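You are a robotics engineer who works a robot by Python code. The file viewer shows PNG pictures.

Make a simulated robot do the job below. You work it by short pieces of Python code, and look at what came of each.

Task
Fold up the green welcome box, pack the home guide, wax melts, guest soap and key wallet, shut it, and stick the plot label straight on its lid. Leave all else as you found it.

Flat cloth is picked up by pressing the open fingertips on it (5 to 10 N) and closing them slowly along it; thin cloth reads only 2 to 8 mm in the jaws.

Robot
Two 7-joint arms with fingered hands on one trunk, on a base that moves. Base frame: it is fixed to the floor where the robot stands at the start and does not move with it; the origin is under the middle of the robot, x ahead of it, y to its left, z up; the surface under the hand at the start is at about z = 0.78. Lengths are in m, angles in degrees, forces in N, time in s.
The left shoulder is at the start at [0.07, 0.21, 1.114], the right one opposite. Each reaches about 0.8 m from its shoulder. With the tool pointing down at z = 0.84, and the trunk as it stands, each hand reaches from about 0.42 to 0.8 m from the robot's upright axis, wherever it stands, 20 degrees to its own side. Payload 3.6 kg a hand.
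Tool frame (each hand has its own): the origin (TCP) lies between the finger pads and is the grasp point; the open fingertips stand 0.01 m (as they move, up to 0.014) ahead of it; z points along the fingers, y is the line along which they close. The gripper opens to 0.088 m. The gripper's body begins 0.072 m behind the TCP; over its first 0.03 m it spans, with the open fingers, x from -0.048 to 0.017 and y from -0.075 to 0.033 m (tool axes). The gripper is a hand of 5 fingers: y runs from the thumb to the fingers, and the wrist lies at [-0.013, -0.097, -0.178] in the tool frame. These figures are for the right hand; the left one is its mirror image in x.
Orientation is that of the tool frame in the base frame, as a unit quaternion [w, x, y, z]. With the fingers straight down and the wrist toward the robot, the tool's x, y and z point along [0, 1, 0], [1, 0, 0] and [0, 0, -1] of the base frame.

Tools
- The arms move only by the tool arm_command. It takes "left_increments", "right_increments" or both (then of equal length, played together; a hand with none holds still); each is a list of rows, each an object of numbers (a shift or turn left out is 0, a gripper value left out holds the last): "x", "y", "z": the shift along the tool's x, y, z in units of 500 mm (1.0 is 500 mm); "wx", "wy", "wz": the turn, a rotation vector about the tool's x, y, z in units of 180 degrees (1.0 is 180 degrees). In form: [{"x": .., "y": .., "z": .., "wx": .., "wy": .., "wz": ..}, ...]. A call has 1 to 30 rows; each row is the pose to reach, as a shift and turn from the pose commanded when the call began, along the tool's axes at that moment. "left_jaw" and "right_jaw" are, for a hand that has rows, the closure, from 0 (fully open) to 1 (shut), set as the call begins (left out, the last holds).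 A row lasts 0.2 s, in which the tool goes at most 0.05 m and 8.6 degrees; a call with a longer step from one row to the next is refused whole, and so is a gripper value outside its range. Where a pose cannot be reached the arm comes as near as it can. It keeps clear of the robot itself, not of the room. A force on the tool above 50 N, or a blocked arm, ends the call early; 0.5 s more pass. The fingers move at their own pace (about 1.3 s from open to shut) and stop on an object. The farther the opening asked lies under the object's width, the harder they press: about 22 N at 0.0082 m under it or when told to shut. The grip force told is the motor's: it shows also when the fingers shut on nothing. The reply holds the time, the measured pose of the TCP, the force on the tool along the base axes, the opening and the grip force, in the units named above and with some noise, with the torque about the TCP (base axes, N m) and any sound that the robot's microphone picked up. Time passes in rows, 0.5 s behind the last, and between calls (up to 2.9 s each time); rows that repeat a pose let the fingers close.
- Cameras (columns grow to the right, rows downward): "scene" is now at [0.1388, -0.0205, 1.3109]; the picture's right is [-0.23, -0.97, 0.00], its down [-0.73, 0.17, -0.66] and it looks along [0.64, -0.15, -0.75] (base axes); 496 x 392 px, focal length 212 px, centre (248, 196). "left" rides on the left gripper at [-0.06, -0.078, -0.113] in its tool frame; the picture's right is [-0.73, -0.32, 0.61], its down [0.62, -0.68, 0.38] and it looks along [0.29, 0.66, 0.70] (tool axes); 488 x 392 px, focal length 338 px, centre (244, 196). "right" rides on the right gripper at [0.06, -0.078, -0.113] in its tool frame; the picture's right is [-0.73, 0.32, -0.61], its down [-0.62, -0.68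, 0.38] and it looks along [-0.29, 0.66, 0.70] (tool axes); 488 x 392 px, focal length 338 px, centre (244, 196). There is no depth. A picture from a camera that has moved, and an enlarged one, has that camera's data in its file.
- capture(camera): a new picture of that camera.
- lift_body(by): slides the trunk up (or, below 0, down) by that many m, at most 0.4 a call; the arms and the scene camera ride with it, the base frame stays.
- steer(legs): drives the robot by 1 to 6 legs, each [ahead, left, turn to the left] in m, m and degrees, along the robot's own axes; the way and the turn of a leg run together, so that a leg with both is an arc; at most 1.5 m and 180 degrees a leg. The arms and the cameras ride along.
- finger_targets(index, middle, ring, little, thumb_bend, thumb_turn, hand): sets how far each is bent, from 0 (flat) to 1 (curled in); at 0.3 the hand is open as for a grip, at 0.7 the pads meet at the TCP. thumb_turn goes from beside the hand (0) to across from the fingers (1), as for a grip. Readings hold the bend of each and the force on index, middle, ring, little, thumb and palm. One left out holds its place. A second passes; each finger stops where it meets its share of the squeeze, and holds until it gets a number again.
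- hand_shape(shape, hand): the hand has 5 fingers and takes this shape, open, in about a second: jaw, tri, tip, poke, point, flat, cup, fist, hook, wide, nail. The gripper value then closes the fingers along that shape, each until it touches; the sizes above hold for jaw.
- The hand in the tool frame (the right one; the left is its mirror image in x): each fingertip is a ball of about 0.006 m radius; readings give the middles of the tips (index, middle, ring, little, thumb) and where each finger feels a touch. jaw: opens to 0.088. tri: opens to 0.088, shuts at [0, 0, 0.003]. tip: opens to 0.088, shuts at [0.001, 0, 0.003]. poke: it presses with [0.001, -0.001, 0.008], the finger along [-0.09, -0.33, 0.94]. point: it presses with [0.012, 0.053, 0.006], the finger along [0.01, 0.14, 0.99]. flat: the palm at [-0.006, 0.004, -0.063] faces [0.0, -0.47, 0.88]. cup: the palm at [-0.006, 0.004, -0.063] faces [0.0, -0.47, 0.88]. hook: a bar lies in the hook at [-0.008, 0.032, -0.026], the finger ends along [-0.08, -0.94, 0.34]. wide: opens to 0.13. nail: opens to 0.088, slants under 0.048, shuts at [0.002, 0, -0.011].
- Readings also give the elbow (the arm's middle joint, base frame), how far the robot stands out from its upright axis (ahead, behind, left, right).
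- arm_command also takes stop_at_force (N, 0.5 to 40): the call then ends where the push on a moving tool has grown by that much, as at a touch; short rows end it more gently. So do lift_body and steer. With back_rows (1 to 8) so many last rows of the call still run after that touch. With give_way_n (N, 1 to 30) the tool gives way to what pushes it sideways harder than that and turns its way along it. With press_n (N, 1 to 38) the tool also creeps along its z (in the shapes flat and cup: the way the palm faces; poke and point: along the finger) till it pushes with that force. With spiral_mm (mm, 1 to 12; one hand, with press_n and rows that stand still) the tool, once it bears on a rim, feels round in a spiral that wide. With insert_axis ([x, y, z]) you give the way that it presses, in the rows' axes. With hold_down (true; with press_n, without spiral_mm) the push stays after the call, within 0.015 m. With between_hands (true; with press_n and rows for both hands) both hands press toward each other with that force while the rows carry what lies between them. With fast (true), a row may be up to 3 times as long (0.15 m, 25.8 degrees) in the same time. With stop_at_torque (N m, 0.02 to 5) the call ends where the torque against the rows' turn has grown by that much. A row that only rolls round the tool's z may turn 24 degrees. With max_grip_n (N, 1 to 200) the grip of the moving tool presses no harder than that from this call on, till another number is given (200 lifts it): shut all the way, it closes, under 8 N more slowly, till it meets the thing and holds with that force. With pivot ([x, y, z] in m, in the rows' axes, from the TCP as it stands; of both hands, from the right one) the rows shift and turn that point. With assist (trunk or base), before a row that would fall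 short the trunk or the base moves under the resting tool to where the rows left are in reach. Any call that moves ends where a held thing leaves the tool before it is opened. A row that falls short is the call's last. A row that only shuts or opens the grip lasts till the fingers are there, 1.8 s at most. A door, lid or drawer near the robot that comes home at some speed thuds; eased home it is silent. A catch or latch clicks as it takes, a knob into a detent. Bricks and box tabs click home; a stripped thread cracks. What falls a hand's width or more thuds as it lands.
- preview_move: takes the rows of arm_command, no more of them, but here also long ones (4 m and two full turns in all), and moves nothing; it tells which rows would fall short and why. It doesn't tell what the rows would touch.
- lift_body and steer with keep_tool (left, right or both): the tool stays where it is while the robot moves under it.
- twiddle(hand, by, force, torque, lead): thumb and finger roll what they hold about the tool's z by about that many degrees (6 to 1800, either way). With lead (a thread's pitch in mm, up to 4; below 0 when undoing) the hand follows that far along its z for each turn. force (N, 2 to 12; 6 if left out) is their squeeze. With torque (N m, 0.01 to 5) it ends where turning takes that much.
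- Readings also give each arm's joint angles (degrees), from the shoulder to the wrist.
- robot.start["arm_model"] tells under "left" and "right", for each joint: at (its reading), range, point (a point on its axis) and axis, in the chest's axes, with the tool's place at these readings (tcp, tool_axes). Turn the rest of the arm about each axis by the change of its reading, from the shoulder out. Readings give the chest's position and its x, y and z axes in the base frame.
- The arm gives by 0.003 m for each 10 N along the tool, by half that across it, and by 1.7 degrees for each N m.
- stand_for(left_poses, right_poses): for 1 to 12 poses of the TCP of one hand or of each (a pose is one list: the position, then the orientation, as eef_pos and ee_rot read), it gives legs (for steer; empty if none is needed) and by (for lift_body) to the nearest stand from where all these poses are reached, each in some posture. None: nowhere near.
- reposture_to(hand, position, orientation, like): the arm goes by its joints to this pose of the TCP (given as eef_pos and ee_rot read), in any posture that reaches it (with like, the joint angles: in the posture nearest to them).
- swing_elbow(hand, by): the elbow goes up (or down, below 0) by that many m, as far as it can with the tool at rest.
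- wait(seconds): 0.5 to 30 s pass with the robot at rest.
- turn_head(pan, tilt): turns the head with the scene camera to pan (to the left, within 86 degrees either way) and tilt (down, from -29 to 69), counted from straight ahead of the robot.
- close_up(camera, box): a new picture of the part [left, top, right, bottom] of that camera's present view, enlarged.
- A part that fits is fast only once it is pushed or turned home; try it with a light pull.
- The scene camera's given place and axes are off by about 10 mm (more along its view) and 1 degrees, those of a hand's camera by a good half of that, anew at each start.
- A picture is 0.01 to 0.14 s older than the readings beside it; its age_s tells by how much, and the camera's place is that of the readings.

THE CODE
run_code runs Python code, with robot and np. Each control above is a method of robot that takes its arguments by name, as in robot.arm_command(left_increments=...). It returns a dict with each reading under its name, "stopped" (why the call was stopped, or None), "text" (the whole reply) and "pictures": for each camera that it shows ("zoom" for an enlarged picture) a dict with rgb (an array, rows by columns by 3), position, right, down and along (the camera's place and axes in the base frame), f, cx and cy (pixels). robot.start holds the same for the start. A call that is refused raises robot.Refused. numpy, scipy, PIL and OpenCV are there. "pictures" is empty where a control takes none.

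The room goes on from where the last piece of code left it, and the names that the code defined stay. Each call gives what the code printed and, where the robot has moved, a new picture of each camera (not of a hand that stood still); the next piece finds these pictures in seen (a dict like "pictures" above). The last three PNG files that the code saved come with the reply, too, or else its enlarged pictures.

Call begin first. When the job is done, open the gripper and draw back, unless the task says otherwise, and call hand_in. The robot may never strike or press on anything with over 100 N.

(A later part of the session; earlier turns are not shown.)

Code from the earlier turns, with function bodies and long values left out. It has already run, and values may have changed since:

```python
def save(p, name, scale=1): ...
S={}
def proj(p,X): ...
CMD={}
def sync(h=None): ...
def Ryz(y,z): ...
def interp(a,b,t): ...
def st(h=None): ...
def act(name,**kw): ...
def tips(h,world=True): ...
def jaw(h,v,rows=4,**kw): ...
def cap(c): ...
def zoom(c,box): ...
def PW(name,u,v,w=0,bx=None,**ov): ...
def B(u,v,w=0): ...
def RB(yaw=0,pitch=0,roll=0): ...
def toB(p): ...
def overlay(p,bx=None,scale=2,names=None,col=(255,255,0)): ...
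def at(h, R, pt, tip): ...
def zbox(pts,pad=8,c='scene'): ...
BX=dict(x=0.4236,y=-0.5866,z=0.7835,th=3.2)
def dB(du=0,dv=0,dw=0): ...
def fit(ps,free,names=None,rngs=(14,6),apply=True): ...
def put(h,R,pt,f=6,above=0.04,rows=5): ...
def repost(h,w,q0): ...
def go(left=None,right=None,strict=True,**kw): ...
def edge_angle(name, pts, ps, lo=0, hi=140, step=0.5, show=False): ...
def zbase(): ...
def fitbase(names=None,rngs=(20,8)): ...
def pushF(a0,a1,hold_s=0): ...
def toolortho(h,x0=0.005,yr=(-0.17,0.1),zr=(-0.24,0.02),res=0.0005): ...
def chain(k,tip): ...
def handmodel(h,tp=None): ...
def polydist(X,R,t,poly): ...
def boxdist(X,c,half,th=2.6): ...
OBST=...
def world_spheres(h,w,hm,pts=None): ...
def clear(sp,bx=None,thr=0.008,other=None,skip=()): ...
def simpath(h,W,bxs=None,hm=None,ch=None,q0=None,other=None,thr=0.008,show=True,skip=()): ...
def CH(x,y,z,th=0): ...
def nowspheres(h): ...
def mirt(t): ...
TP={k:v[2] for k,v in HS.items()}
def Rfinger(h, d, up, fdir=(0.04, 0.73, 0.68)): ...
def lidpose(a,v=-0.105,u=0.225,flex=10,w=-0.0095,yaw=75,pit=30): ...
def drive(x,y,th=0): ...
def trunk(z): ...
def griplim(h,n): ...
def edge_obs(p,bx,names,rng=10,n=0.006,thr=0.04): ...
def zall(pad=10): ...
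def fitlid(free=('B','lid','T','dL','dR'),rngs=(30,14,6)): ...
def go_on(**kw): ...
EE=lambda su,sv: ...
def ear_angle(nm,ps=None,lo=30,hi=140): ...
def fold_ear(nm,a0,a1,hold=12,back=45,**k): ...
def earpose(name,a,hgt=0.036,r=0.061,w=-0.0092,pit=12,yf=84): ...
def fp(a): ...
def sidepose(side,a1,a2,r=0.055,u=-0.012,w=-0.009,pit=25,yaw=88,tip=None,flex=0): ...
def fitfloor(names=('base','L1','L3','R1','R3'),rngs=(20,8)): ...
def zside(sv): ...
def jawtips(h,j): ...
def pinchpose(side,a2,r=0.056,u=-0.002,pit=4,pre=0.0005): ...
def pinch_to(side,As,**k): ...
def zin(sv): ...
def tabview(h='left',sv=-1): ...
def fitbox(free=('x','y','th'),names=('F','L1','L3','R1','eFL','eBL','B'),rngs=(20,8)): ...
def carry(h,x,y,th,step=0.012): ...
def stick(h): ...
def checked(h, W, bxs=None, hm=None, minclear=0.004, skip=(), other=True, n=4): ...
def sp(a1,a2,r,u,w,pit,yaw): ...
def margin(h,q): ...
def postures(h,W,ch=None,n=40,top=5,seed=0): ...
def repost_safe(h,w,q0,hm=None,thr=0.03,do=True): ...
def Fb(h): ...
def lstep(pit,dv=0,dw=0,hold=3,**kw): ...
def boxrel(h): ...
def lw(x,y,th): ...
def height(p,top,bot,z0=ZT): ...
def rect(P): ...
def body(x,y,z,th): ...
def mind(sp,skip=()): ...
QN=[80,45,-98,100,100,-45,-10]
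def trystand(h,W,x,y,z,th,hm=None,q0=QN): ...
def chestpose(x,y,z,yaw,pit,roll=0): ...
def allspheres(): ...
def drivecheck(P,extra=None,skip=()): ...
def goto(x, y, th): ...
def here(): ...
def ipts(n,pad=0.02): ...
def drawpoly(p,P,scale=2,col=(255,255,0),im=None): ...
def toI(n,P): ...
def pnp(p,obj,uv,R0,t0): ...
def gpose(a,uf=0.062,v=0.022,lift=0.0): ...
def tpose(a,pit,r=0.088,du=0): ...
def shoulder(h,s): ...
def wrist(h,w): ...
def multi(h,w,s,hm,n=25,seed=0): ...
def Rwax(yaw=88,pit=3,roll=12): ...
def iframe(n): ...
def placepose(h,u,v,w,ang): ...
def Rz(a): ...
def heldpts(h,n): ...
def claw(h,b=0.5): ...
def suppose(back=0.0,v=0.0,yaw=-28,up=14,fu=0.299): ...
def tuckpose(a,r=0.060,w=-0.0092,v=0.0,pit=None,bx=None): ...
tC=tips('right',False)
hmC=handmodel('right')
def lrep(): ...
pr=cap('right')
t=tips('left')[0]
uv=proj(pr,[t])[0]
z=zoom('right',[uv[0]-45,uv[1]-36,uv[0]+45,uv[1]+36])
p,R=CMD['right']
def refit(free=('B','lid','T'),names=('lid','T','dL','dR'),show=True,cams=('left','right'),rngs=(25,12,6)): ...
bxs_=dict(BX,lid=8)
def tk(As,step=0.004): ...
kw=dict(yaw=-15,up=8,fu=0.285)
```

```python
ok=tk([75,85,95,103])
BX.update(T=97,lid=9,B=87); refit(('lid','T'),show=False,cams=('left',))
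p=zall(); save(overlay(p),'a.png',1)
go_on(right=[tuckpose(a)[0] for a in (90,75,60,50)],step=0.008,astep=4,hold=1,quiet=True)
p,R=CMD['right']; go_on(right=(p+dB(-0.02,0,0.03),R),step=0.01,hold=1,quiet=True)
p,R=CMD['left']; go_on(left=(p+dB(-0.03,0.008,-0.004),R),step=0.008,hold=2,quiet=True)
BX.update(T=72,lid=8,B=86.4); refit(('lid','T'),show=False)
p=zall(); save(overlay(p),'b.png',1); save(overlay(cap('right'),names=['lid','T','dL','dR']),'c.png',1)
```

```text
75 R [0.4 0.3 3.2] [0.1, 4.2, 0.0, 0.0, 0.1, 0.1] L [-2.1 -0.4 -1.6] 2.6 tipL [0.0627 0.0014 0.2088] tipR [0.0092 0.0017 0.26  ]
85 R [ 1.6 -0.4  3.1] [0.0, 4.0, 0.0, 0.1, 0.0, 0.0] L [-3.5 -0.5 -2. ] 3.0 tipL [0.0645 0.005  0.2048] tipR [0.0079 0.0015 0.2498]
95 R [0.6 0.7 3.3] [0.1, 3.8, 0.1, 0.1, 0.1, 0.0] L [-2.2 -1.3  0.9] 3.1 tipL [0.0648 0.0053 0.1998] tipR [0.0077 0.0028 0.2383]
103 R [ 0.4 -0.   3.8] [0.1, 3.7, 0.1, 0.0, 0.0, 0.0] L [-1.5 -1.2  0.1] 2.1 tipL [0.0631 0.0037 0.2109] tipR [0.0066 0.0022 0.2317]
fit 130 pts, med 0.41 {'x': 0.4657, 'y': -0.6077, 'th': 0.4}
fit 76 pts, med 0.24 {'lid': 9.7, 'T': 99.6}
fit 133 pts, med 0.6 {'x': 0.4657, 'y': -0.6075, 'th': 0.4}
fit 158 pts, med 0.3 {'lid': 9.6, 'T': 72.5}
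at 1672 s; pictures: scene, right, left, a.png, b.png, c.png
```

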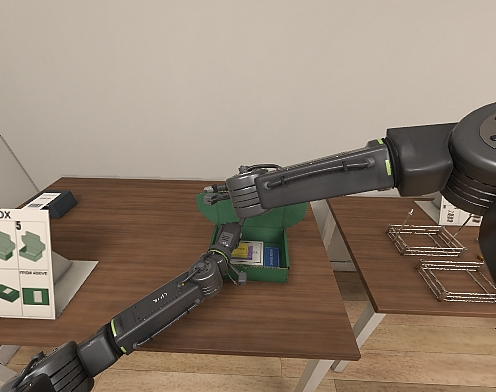

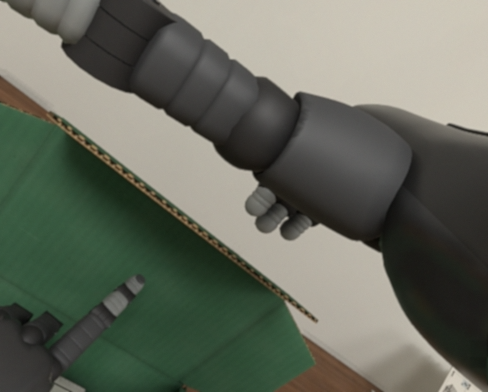

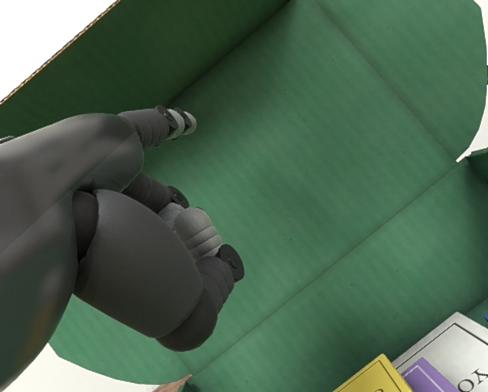

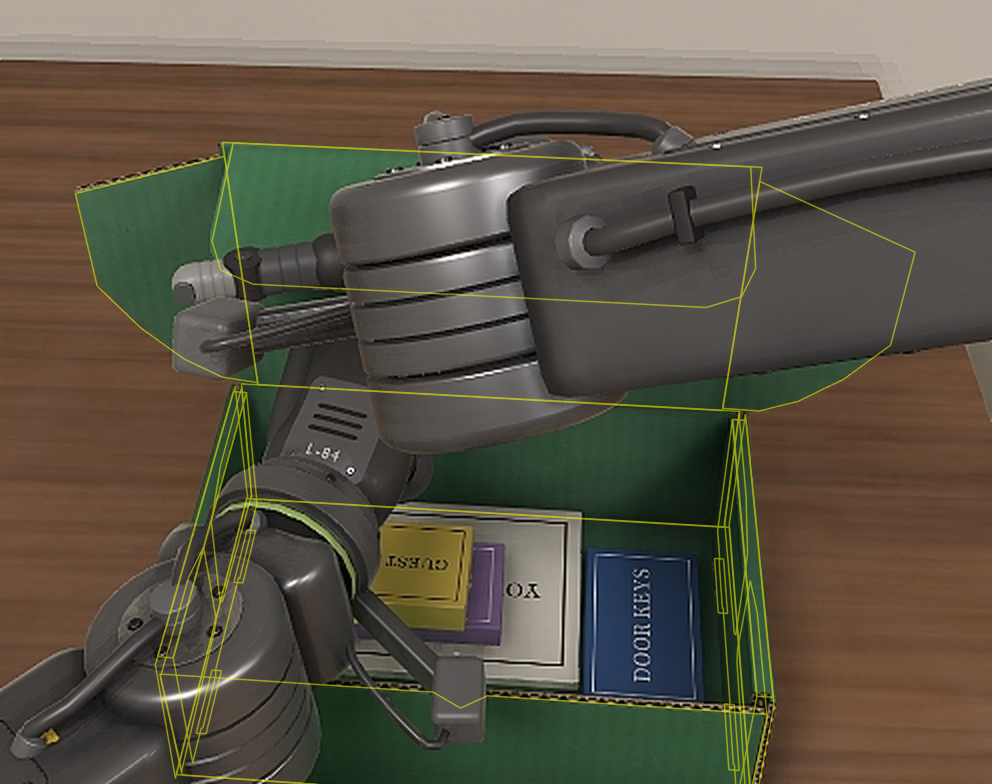

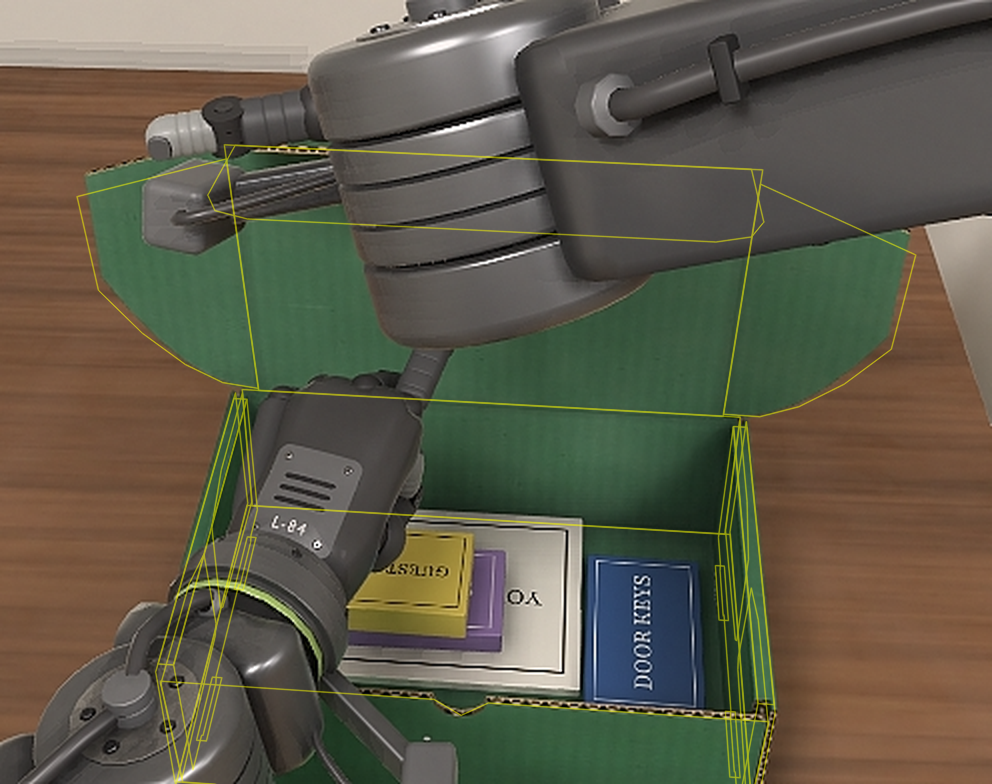

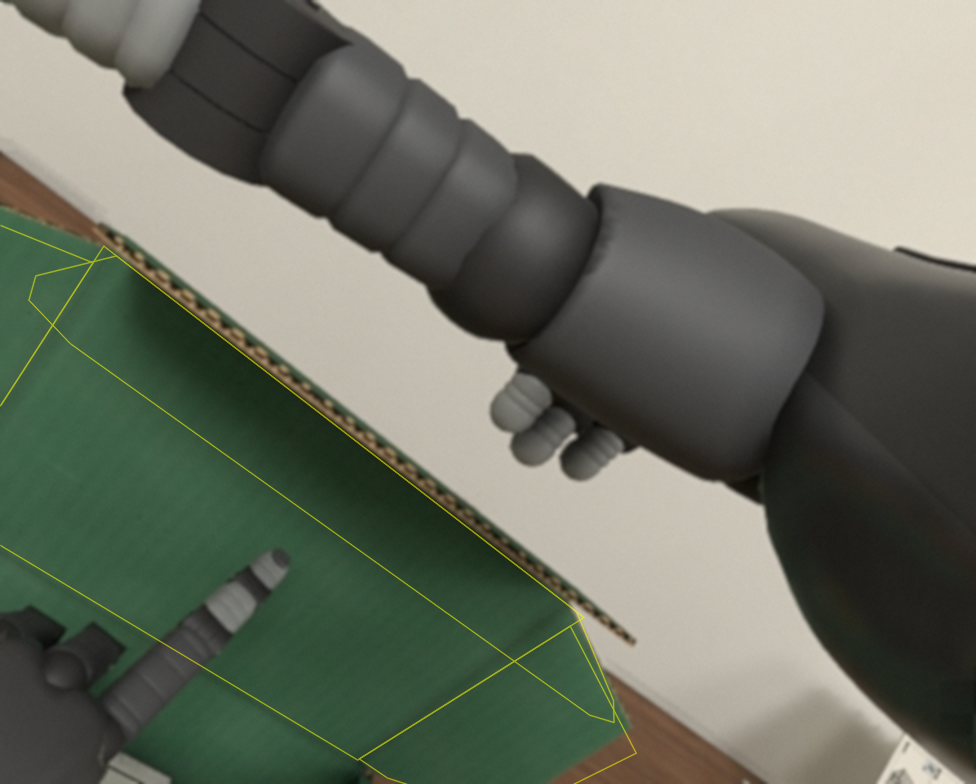

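```python
go(left=[(B(-0.12,0.1,0.17),RB(-20,45)),(B(-0.13,0.22,0.2),RB(-35,35))],right=[(B(-0.06,-0.08,0.33),RB(10,25)),(B(-0.1,-0.24,0.28),RB(35,25))],step=0.025)
BX.update(T=62,lid=5,B=86.4)
refit(('lid','T','dL','dR'),rngs=(20,10,5))
```

```text
left: p=[ 0.3337 -0.3876  0.9829] dcmd=[-0.6569  0.7369 -0.6   ]mm/0.2deg F=[-0.2, -0.3, 0.5] ff=[0.0, 0.0, 0.1, 0.0, 0.0, 0.1] gap=0.0667 q=[87.3, 81.6, -107.6, 118.5, 37.3, -0.4, 42.3]
right: p=[ 0.3656 -0.8494  1.0622] dcmd=[-1.6388 -1.2601 -1.3   ]mm/0.2deg F=[0.8, 0.1, 0.3] ff=[0.1, 0.0, 0.1, 0.0, 0.1, 0.0] gap=0.1191 q=[120.2, 78.2, -122.4, 125.1, 64.7, -25.7, 32.4]
fit 185 pts, med 0.82 {'x': 0.4658, 'y': -0.6071, 'th': 0.3}
fit 248 pts, med 0.21 {'lid': 3.7, 'T': 62.6, 'dL': 2.7, 'dR': 14.2}
at 1675 s; pictures: scene, right, left, a.png, b.png, c.png
```

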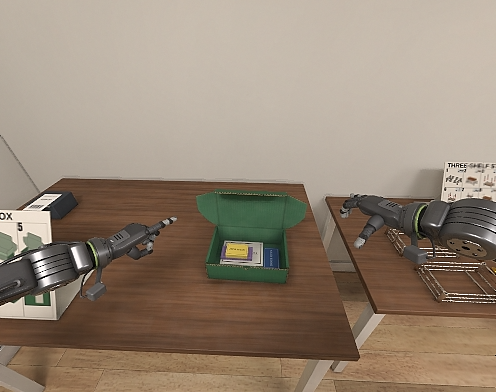

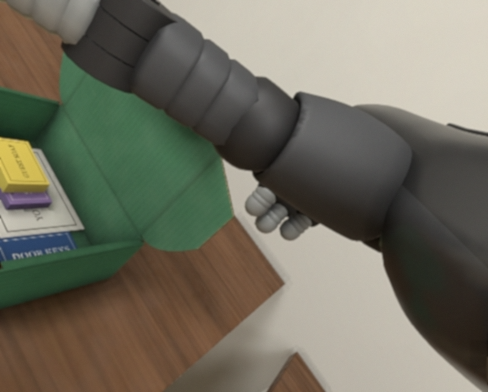

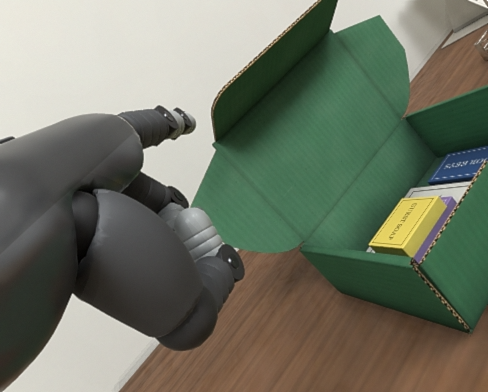

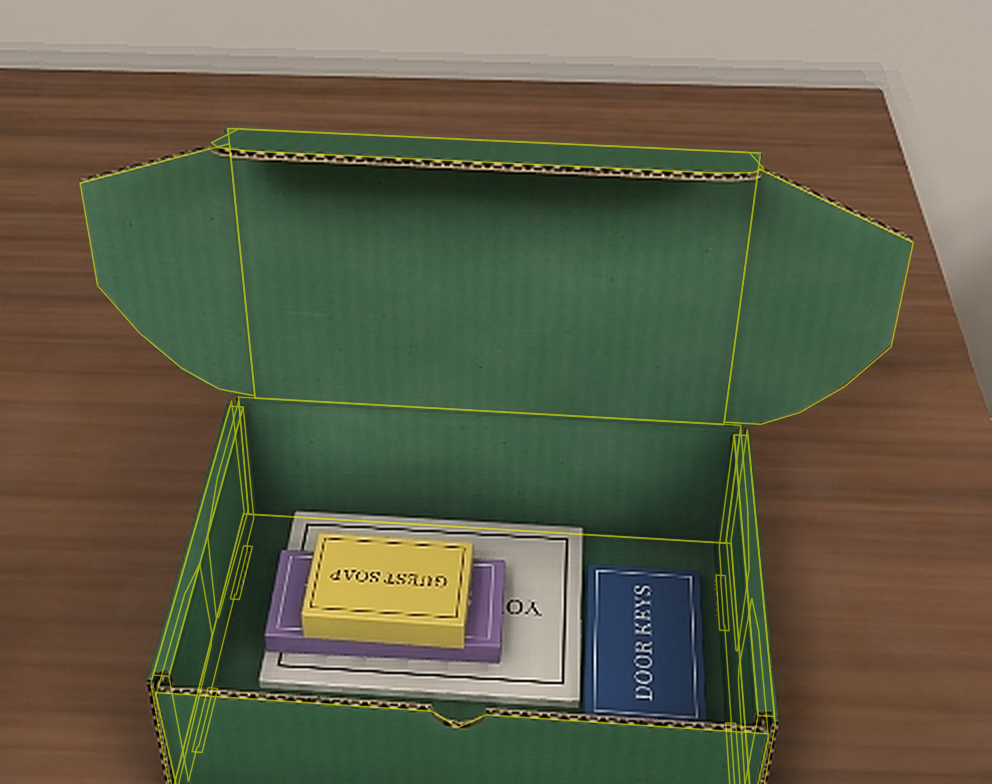

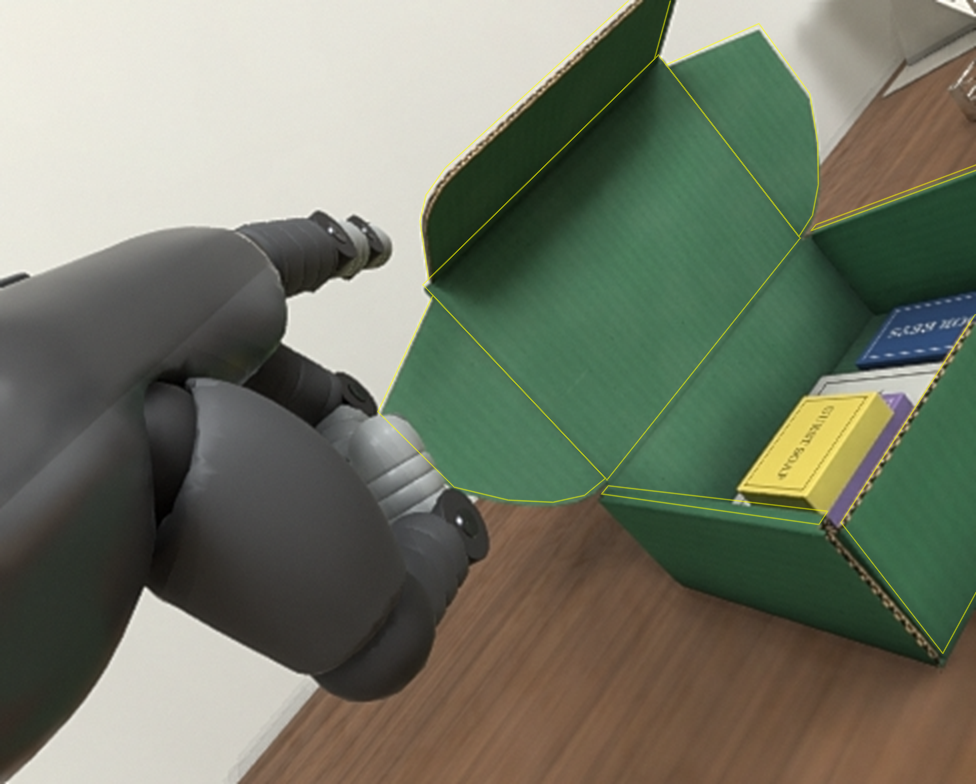

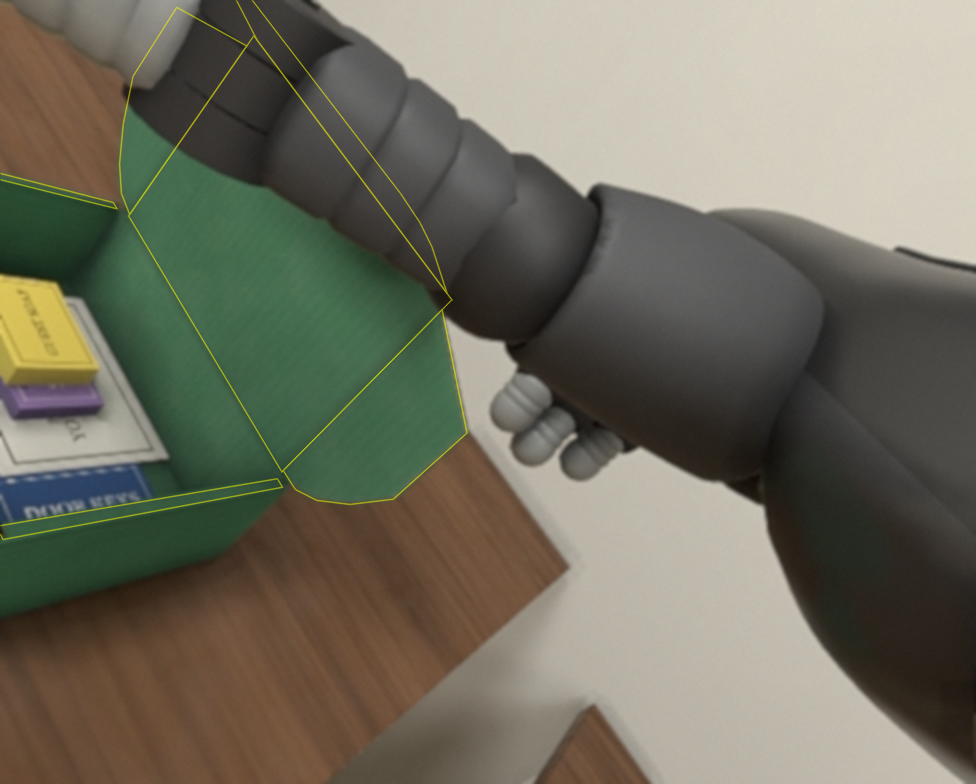

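```python
def setitems():
    OBST['stack']=(B(0.015,0.042,0.019),np.array([0.028,0.04,0.0195]))
    OBST['waxin']=(B(0.015,0.043,0.009),np.array([0.028,0.057,0.0095]))
    OBST['guidein']=(B(0.028,0.024,0.002),np.array([0.053,0.075,0.0025]))
    OBST['walletin']=(B(0.006,-0.078,0.006),np.array([0.046,0.028,0.006]))
setitems()
hmShL=handmodel('left',mirt(TP['shut'])); hmShR=handmodel('right',TP['shut'])
def dustpose(side,a,r=0.056,fu=0.235,w=-0.0092,lid=None,yaw=55,tilt=15,t=None):
    h='right' if side=='R' else 'left'; sv=-1 if side=='R' else 1; nm='d'+side
    bx=dict(BX,**{nm:a}); 
    if lid is not None: bx['lid']=lid
    z=dB(np.cos(np.radians(yaw))*np.cos(np.radians(tilt)),-sv*np.sin(np.radians(yaw))*np.cos(np.radians(tilt)),-np.sin(np.radians(tilt)))
    y=dB(np.sin(np.radians(yaw)),sv*np.cos(np.radians(yaw)),0)
    t=(tC if h=='right' else tCL) if t is None else t
    return at(h,Ryz(y,z),PW(nm,fu,sv*(0.1147+r),w,bx=bx),t[1]),bx
for stn in [(-0.159,-0.659,1.17,3.8),(-0.1,-0.63,1.15,0),(-0.06,-0.63,1.15,0)]:
    ch=CH(*stn); print(stn,mind(body(*stn)))
    wh=(B(-0.052,-0.015,0.009),RB(-70,8))
    res=simpath('left',[wh],hm=hmShL,ch=ch,thr=0.012,skip=('table','base'),q0=QN)
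    oth=world_spheres('left',wh,hmShL,res[-1][2])
    As=[(0,4),(30,14),(60,12),(85,6),(102,4)]
    simpath('right',[dustpose('R',a,lid=l)[0] for a,l in As],bxs=[dustpose('R',a,lid=l)[1] for a,l in As],hm=hmC,ch=ch,other=oth,thr=0.015,q0=S['right_joint angles'])
    print([round(np.linalg.norm(wrist('right',dustpose('R',a,lid=l)[0])-shoulder('right',stn)),3) for a,l in As])
```

```text
(-0.159, -0.659, 1.17, 3.8) (124.0, 'legR/base:124')
0 [ 66  21 -89  64 107 -37 -49] e=0 F/palm:11 F/thumb0:7 stack/little1:2 stack/littletip:3 waxin/little2:4 waxin/littletip:0 waxin/ring2:9 guidein/littletip:9 guidein/ring2:5 guidein/ringtip:1
0 [ 43  38 -54  86  -6 -26 144] e=0 dR/index1:-3 dR/indextip:4 dR/middle2:2 dR/middletip:1 dR/ring2:-2 dR/ringtip:-1
1 [ 36  41 -51  97 -10 -31 146] e=0 dR/index2:5 dR/indextip:3 dR/middle2:5 dR/middletip:1 dR/ring2:3 dR/ringtip:-1
2 [ 34  40 -51 101 -13 -35 146] e=0 dR/index2:4 dR/indextip:-1 dR/middle2:7 dR/middletip:1 dR/ring2:9 dR/ringtip:3
3 [ 34  38 -52 102 -13 -38 145] e=0 dR/index2:2 dR/indextip:-3 dR/middle2:8 dR/middletip:1 dR/ring2:12 dR/ringtip:5
4 [ 35  35 -52 102 -14 -40 145] e=0 dR/index2:2 dR/indextip:-4 dR/middle2:7 dR/middletip:1 dR/ring2:13 dR/ringtip:6
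[np.float64(0.476), np.float64(0.44), np.float64(0.424), np.float64(0.42), np.float64(0.423)]
(-0.1, -0.63, 1.15, 0) (78.0, 'legR/base:78')
0 [ 71  32 -99  89  88 -27 -19] e=0 F/palm:11 F/thumb0:7 stack/little1:2 stack/littletip:3 waxin/little2:4 waxin/littletip:0 waxin/ring2:9 guidein/littletip:9 guidein/ring2:5 guidein/ringtip:1
0 [ 45  46 -60 101  -7 -31 151] e=0 dR/index1:-3 dR/indextip:4 dR/middle2:2 dR/middletip:1 dR/ring2:-2 dR/ringtip:-1
1 [ 38  50 -58 110 -11 -36 153] e=0 dR/index2:5 dR/indextip:3 dR/middle2:5 dR/middletip:1 dR/ring2:3 dR/ringtip:-1
2 [ 36  49 -58 114 -14 -40 153] e=0 dR/index2:4 dR/indextip:-1 dR/middle2:7 dR/middletip:1 dR/ring2:9 dR/ringtip:3
3 [ 37  46 -59 115 -14 -44 152] e=0 dR/index2:2 dR/indextip:-3 dR/middle2:8 dR/middletip:1 dR/ring2:12 dR/ringtip:5
4 [ 38  43 -60 115 -14 -46 151] e=0 dR/index2:2 dR/indextip:-4 dR/middle2:7 dR/middletip:1 dR/ring2:13 dR/ringtip:6
[np.float64(0.427), np.float64(0.391), np.float64(0.373), np.float64(0.369), np.float64(0.37)]
(-0.06, -0.63, 1.15, 0) (39.0, 'legR/base:39')
0 [  72   36 -103   99   73  -25   -3] e=0 F/palm:11 F/thumb0:7 stack/little1:2 stack/littletip:3 waxin/little2:4 waxin/littletip:0 waxin/ring2:9 guidein/littletip:9 guidein/ring2:5 guidein/ringtip:1
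0 [ 45  52 -66 110 -13 -36 160] e=0 dR/index1:-3 dR/indextip:4 dR/middle2:2 dR/middletip:1 dR/ring2:-2 dR/ringtip:-1
1 [ 40  56 -65 119 -17 -41 162] e=0 dR/index2:5 dR/indextip:3 dR/middle2:5 dR/middletip:1 dR/ring2:3 dR/ringtip:-1
2 [ 38  55 -66 123 -20 -45 162] e=0 dR/index2:4 dR/indextip:-1 dR/middle2:7 dR/middletip:1 dR/ring2:9 dR/ringtip:3
3 [ 39  51 -67 124 -19 -49 160] e=0 dR/index2:2 dR/indextip:-3 dR/middle2:8 dR/middletip:1 dR/ring2:12 dR/ringtip:5
4 [ 40  48 -67 123 -18 -52 158] e=0 dR/index2:2 dR/indextip:-4 dR/middle2:7 dR/middletip:1 dR/ring2:13 dR/ringtip:6
[np.float64(0.39), np.float64(0.355), np.float64(0.338), np.float64(0.334), np.float64(0.336)]
at 1675 s; pictures: none, as the robot has not moved
```

```python
def presser(h):
    act('hand_shape',shape='jaw',hand=h); jaw(h,1.0,rows=7,max_grip_n=10)
    act('finger_targets',little=0.95,hand=h); act('wait',seconds=1.0); print(S[h+'_bend']); return handmodel(h)
hm_=presser('left')
Rh=RB(-70,8); ph=B(-0.050,-0.018,0.009)
W=checked('left',[(ph+dB(-0.03,0.06,0.16),RB(-55,15)),(ph+dB(0,0,0.09),Rh),(ph+dB(0,0,0.003),Rh)],minclear=0.001,skip=('base','table'))
go(left=W[:2],step=0.02,quiet=True)
put('left',Rh,ph,f=18,above=0.05)
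w0,_=dustpose('R',5,w=-0.016)
W=[(w0[0]+dB(-0.08,-0.10,0.06),interp(CMD['right'],w0,0.55)[1]),(w0[0]+dB(0,-0.06,0.0),w0[1]),w0]
simpath('right',W,thr=0.02,other=nowspheres('left'))
W=checked('right',W,minclear=0.002)
go(right=W,step=0.02,astep=6,hold=1)
p=zall(); save(overlay(p),'a.png',1)
```

```text
[0.71, 0.72, 0.71, 0.82, 0.71, 1.0]
  > stopped in row 6 (left hand): the force on the tool changed by as much as was asked; the commanded pose now lies on the row's line, as far along as the tool got
  > []
left: p=[ 0.4175 -0.6265  0.7931] dcmd=[0. 0. 0.]mm/0.0deg F=[0.4, -1.8, 18.4] ff=[0.0, 0.1, 11.3, 0.0, 16.9, 0.0] gap=0.0001 q=[85.1, 12.2, -132.3, 61.6, -3.6, 21.5, 92.3]
0 [ 65  69 -79 103  23 -12 102] e=0 
1 [ 38  41 -45  83   6 -18 129] e=0 
2 [ 37  32 -43  84   0 -24 128] e=0 dR/index2:16 dR/indextip:14 dR/middle2:17 dR/middletip:14 dR/ring2:16 dR/ringtip:15
right: p=[ 0.5413 -0.7607  0.9462] dcmd=[ 0.4675  1.7287 -1.0009]mm/0.1deg F=[0.3, 1.3, -1.2] ff=[0.1, 0.0, 0.0, 0.0, 0.0, 0.1] gap=0.1187 q=[37.3, 32.9, -44.1, 84.6, -1.7, -24.3, 130.8]
at 1698 s; pictures: scene, right, left, a.png
```

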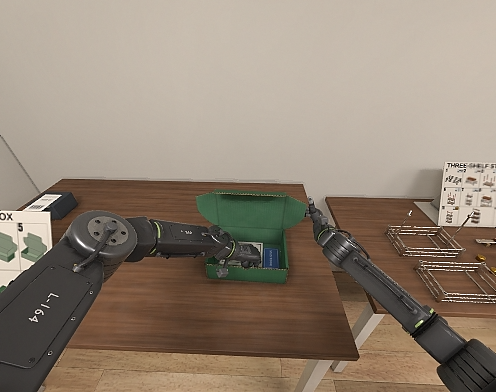

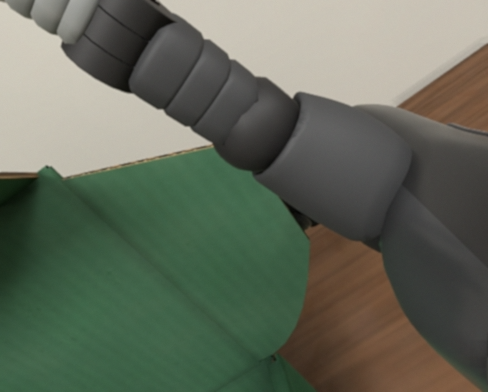

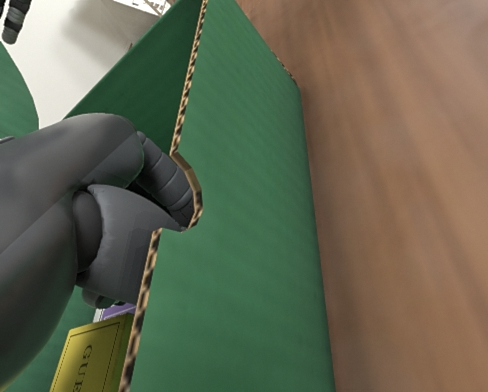

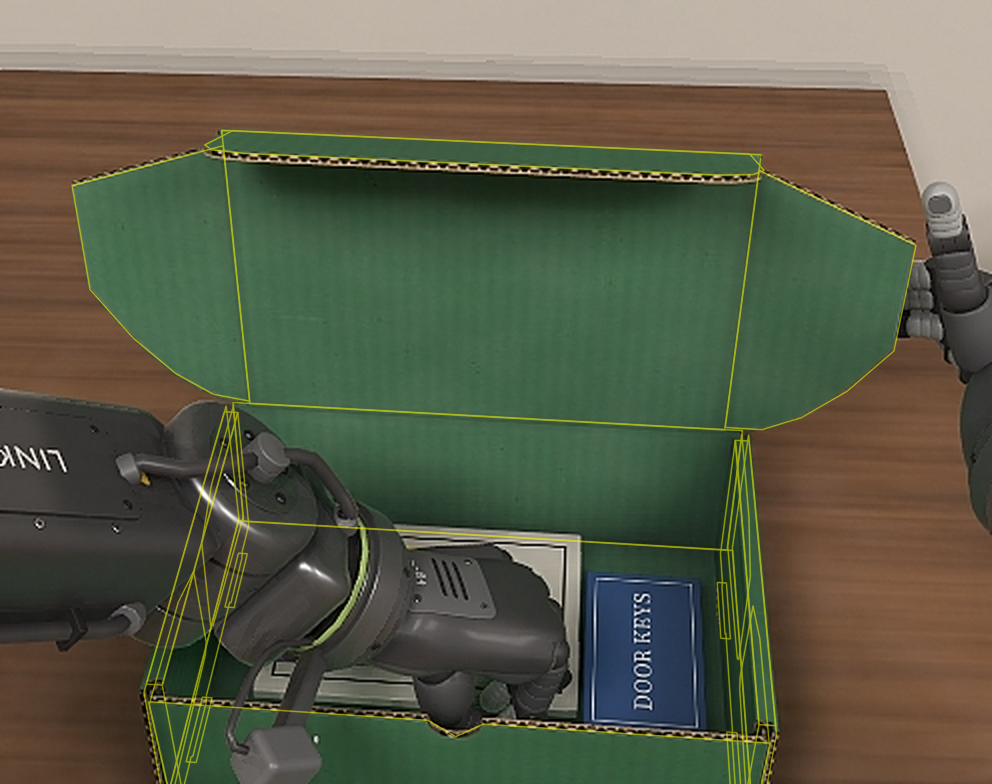

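```python
def dk(side,As,**k):
    h='right' if side=='R' else 'left'
    for a,l in As:
        go_on(**{h:dustpose(side,a,lid=l,**k)[0]},step=0.005,astep=3,hold=1,quiet=True)
        print(a,l,np.round(Fb(h),1),S[h+'_finger forces'],np.round(toB(tips(h)[1]),4))
        if max(np.linalg.norm(Fb(h)),max(S[h+'_finger forces']))>8: print('high'); return False
    return True
dk('R',[(14,4),(24,8),(34,12),(46,13),(60,13)])
BX.update(dR=58,lid=13); refit(('lid','T','dR'),cams=('right',),show=False)
p=zall(); save(overlay(p),'a.png',1); save(overlay(cap('right'),names=['lid','T','dR','R2']),'b.png',1)
```

```text
14 4 [ 0.4  0.3 -0.2] [0.0, 0.7, 0.1, 0.0, 0.0, 0.0] [ 0.08   -0.1679  0.1526]
24 8 [ 1.4 -0.2 -0.2] [0.1, 1.3, 0.4, 0.1, 0.0, 0.1] [ 0.0665 -0.1658  0.1517]
34 12 [ 1.9 -1.4  0.5] [0.0, 1.5, 0.4, 0.1, 0.0, 0.0] [ 0.0501 -0.1626  0.1477]
46 13 [ 2.1 -0.4 -0.4] [0.4, 2.1, 0.3, 0.0, 0.0, 0.1] [ 0.0424 -0.1603  0.1454]
60 13 [ 1.3 -0.5  0.2] [0.5, 2.1, 0.0, 0.0, 0.0, 0.0] [ 0.0313 -0.149   0.1441]
fit 156 pts, med 0.26 {'x': 0.4656, 'y': -0.6075, 'th': 0.3}
fit 221 pts, med 0.26 {'lid': 14.2, 'T': 61.3, 'dR': 55.3}
at 1704 s; pictures: scene, right, a.png, b.png
```

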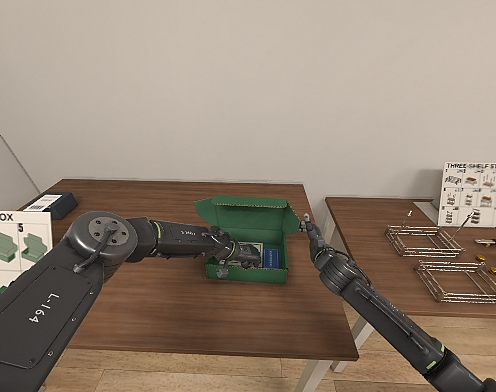

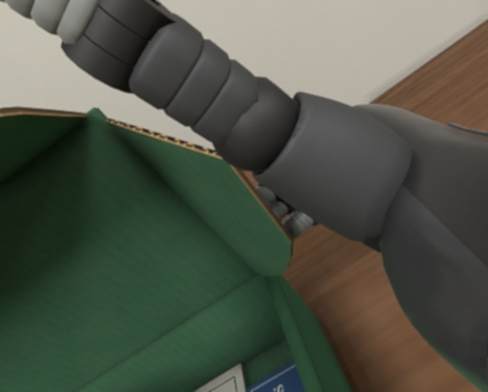

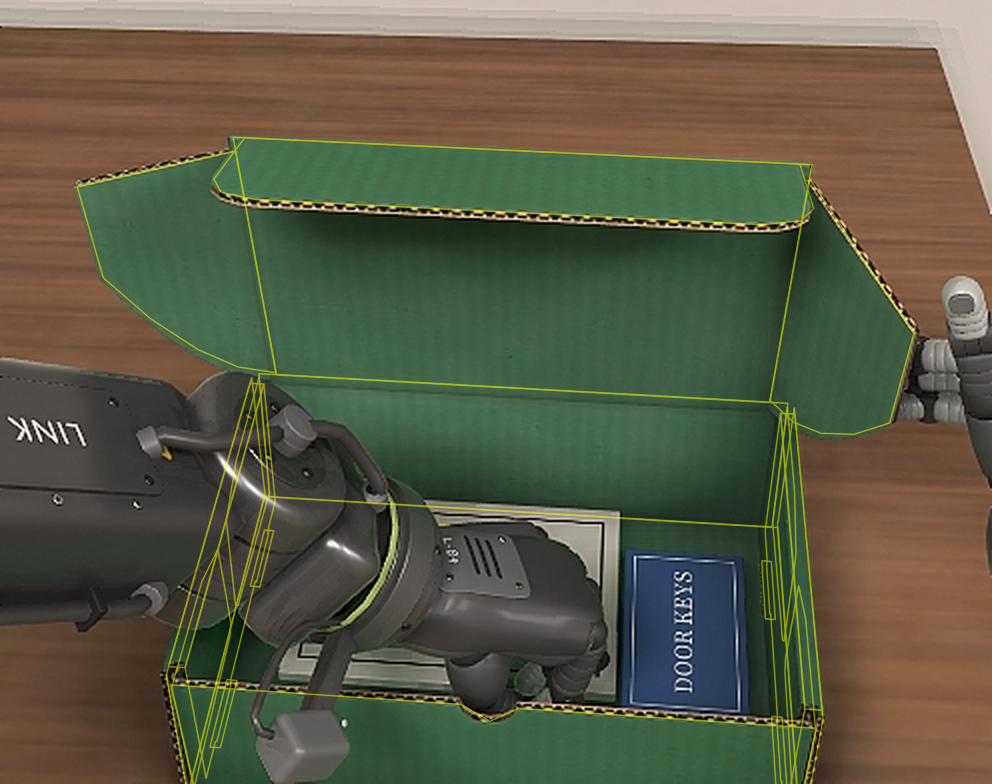

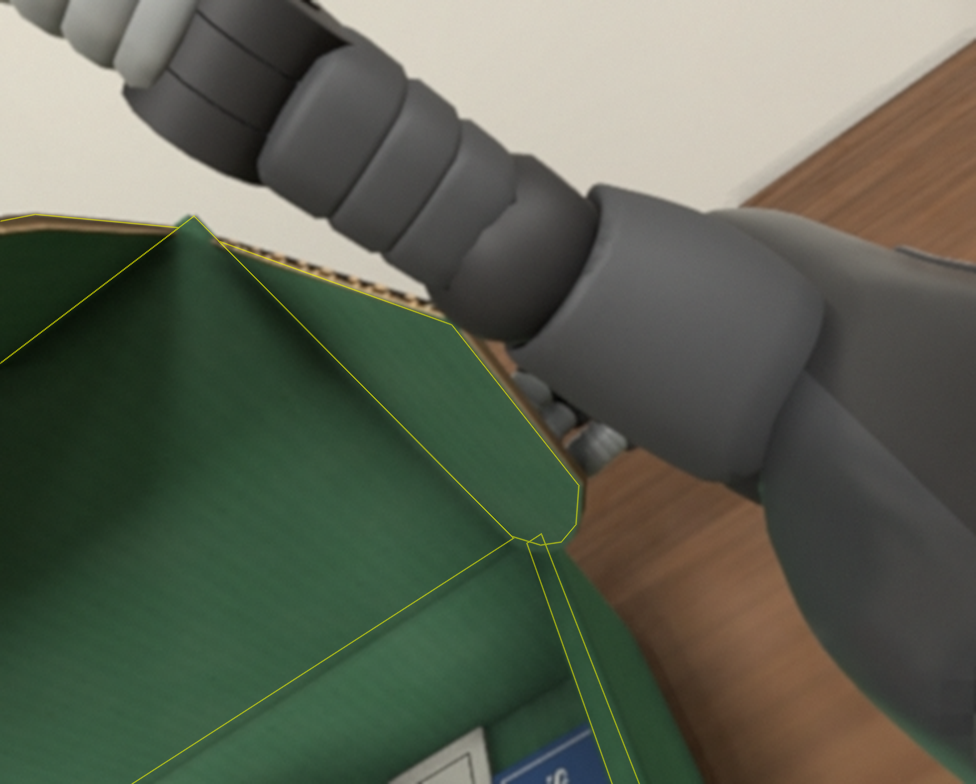

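```python
dk('R',[(72,11),(84,8),(94,6),(101,5)])
BX.update(dR=98,lid=6); refit(('lid','T','dR'),cams=('right',),show=False)
p=zall(); save(overlay(p),'a.png',1)
go_on(right=[dustpose('R',a,lid=5)[0] for a in(90,75,60,45)],step=0.008,hold=1,quiet=True)
p,R=CMD['right']; go_on(right=(p+dB(-0.02,-0.04,0.0),R),step=0.01,hold=2,quiet=True)
BX.update(dR=64,lid=5); refit(('lid','T','dR'),cams=('right',),show=False)
p=zall(); save(overlay(p),'b.png',1); save(overlay(cap('right'),names=['lid','T','dR','R2']),'c.png',1)
```

```text
72 11 [ 1.5 -2.1 -0.8] [0.6, 2.0, 0.1, 0.0, 0.0, 0.1] [ 0.0256 -0.1396  0.1436]
84 8 [ 1.1 -2.7 -0.3] [0.0, 2.4, 0.0, 0.0, 0.1, 0.1] [ 0.0259 -0.1296  0.1478]
94 6 [ 1.4 -1.9 -1.4] [0.0, 2.3, 0.1, 0.0, 0.1, 0.1] [ 0.0271 -0.1198  0.1495]
101 5 [ 1.2 -2.4 -0.5] [0.1, 2.2, 0.0, 0.0, 0.0, 0.0] [ 0.0272 -0.1119  0.151 ]
fit 156 pts, med 0.25 {'x': 0.4656, 'y': -0.6074, 'th': 0.3}
fit 222 pts, med 0.24 {'lid': 7.8, 'T': 61.3, 'dR': 101.2}
fit 157 pts, med 0.27 {'x': 0.4657, 'y': -0.6075, 'th': 0.2}
fit 223 pts, med 0.26 {'lid': 7.5, 'T': 61.1, 'dR': 65.6}
at 1712 s; pictures: scene, right, a.png, b.png, c.png
```

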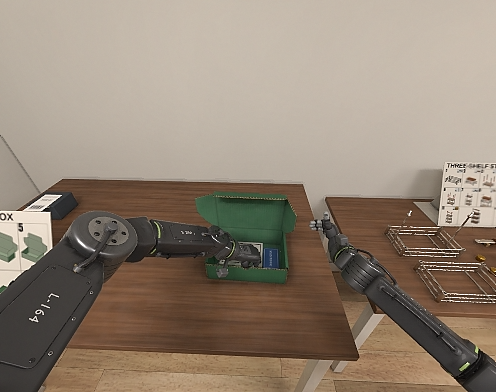

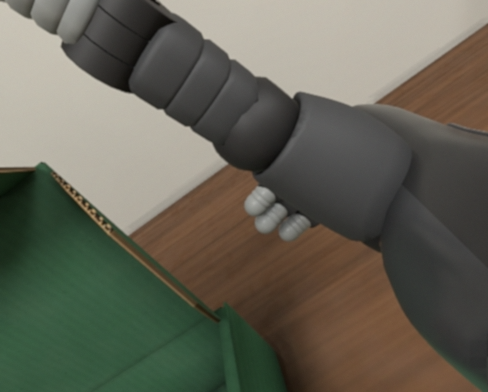

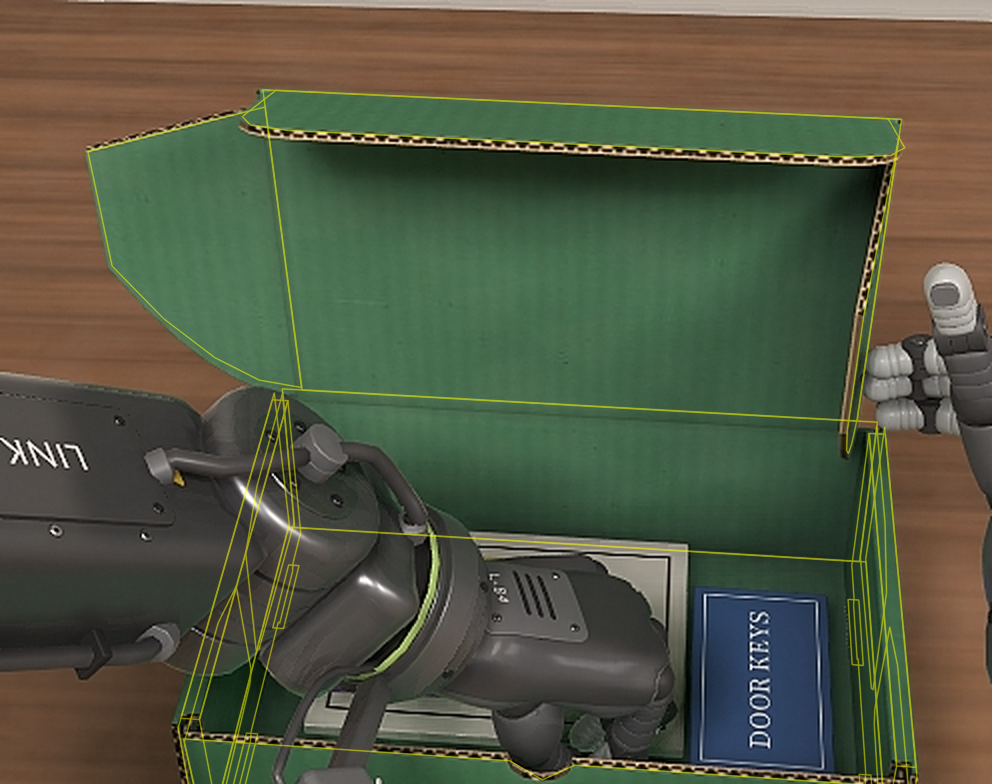

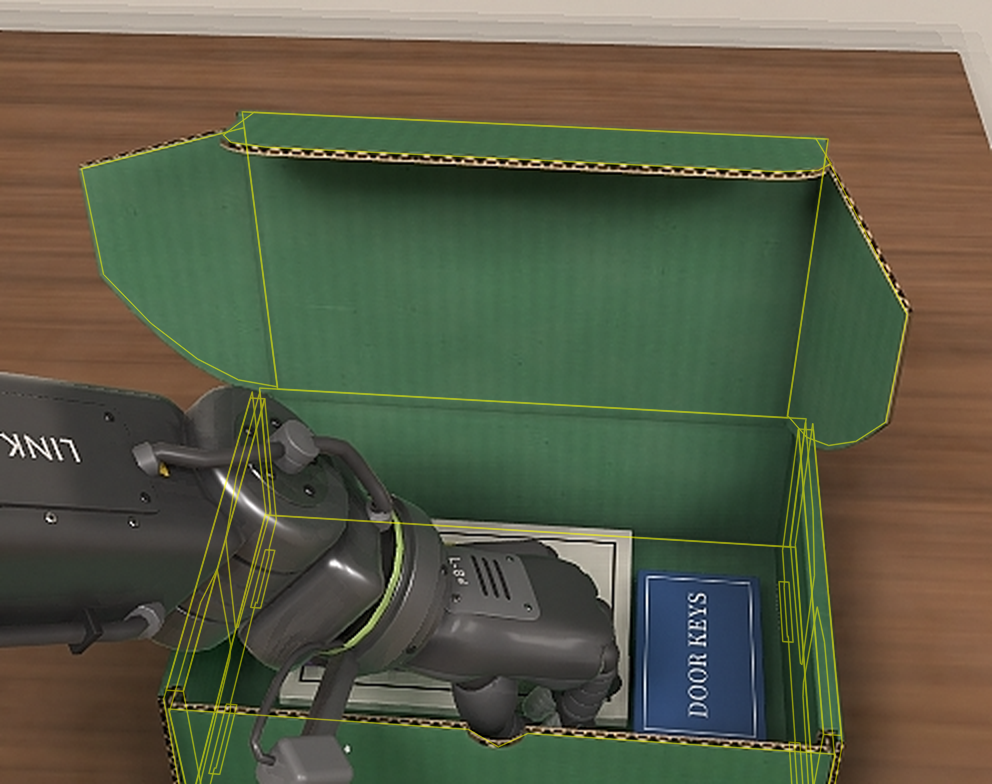

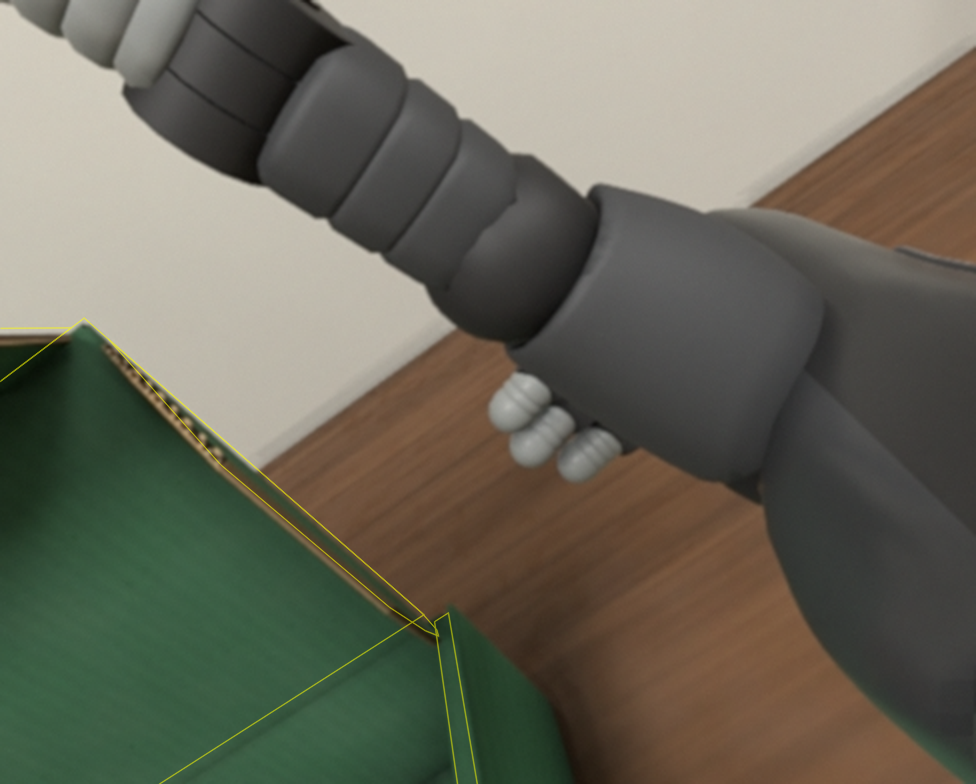

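```python
sync('left'); p,R=CMD['left']
go(left=(p+dB(0,0,0.012),R),step=0.004,quiet=True)
go(left=[(p+dB(0,0,0.1),R),(B(-0.14,0.16,0.22),RB(-45,20))],step=0.02,quiet=True); sync('left')
go(right=[(CMD['right'][0]+dB(-0.08,-0.03,0.05),interp(CMD['right'],(CMD['right'][0],RB(45,20)),0.5)[1]),(B(-0.13,-0.16,0.22),RB(45,20))],step=0.025,quiet=True)
griplim('left',200); act('hand_shape',shape='jaw',hand='left')
tCL,hmCL=claw('left'); act('finger_targets',little=0.15,hand='left'); act('wait',seconds=0.5); tCL=tips('left',False); hmCL=handmodel('left')
hm_=presser('right')
st()
for stn in [here(),(-0.15,-0.7,1.17,0)]:
    ch=CH(*stn); print(stn,mind(body(*stn)))
    wh=(B(-0.050,0.03,0.009),RB(70,8))
    res=simpath('right',[wh],hm=hm_,ch=ch,thr=0.012,skip=('table','base'))
    oth=world_spheres('right',wh,hm_,res[-1][2])
    As=[(-8,7),(30,14),(60,13),(85,9),(100,8)]
    W=[dustpose('L',a,lid=l)[0] for a,l in As]; W=[(W[0][0]+dB(0,0.06,0),W[0][1])]+W
    simpath('left',W,bxs=[BX]+[dustpose('L',max(a,3),lid=l)[1] for a,l in As],hm=hmCL,ch=ch,other=oth,thr=0.06,skip=('dL','L1','L2','L3','eBL','eFL','lid','T','B'))
```

```text
[0.5, 0.5, 0.5, 0.49, 0.03, 0.0] [[-0.0052  0.0281  0.0033]
 [ 0.01    0.0279  0.0026]
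 [ 0.0226  0.0281  0.    ]
 [ 0.0357  0.0299 -0.0107]
 [-0.0895 -0.0381 -0.0758]]
[0.7, 0.71, 0.71, 0.81, 0.7, 1.0]
left: p=[ 0.3257 -0.4463  0.9954] dcmd=[-0.2 -0.3  0.1]mm/0.0deg F=[0.4, 0.4, -1.2] ff=[0.0, 0.0, 0.0, 0.1, 0.0, 0.0] gap=0.1181 q=[127.9, 61.8, -147.1, 119.1, -73.7, 5.8, 168.3]
right: p=[ 0.3355 -0.7661  1.0031] dcmd=[-0.8829  1.9247 -0.4   ]mm/0.2deg F=[-0.4, 0.4, -0.1] ff=[0.0, 0.1, 0.0, 0.1, 0.1, 0.0] gap=0.0 q=[93.6, 67.6, -104.0, 127.3, 51.6, -29.3, 39.7]
(np.float64(-0.1581), np.float64(-0.6584), np.float64(1.1865), np.float64(3.7786291996161223)) (123.0, 'legR/base:123')
0 [  88    3 -144   61   29   15   78] e=0 F/palm:12 F/thumb0:10 stack/little1:4 stack/littletip:12 stack/ring1:3 stack/ringtip:10 waxin/ring2:6 waxin/ringtip:10 guidein/middle2:9 guidein/middletip:10 guidein/ring2:4 guidein/ringtip:-1
0 [ 54  43 -67  69 -20  -2 169] e=0 
1 [ 56  39 -71  73 -20 -11 169] e=0 
2 [ 50  46 -69  87 -21 -17 169] e=0 
3 [ 47  47 -69  93 -22 -22 169] e=0 
4 [ 48  46 -70  95 -21 -26 168] e=0 
5 [ 48  44 -71  96 -21 -28 167] e=0 
(-0.15, -0.7, 1.17, 0) (125.0, 'legR/base:125')
0 [  88   -8 -144   54   19   16   93] e=0 F/palm:12 F/thumb0:10 stack/little1:4 stack/littletip:12 stack/ring1:3 stack/ringtip:10 waxin/ring2:6 waxin/ringtip:10 guidein/middle2:9 guidein/middletip:10 guidein/ring2:4 guidein/ringtip:-1
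0 [ 50  54 -63  73  -9   1 160] e=0 
1 [ 51  51 -64  80  -9  -9 159] e=0 
2 [ 41  56 -57  92 -13 -13 161] e=0 
3 [ 36  57 -55  98 -15 -18 161] e=0 
4 [ 37  56 -56 101 -15 -22 161] e=0 
5 [ 38  54 -57 102 -15 -24 160] e=0
at 1738 s; pictures: scene, right, left
```

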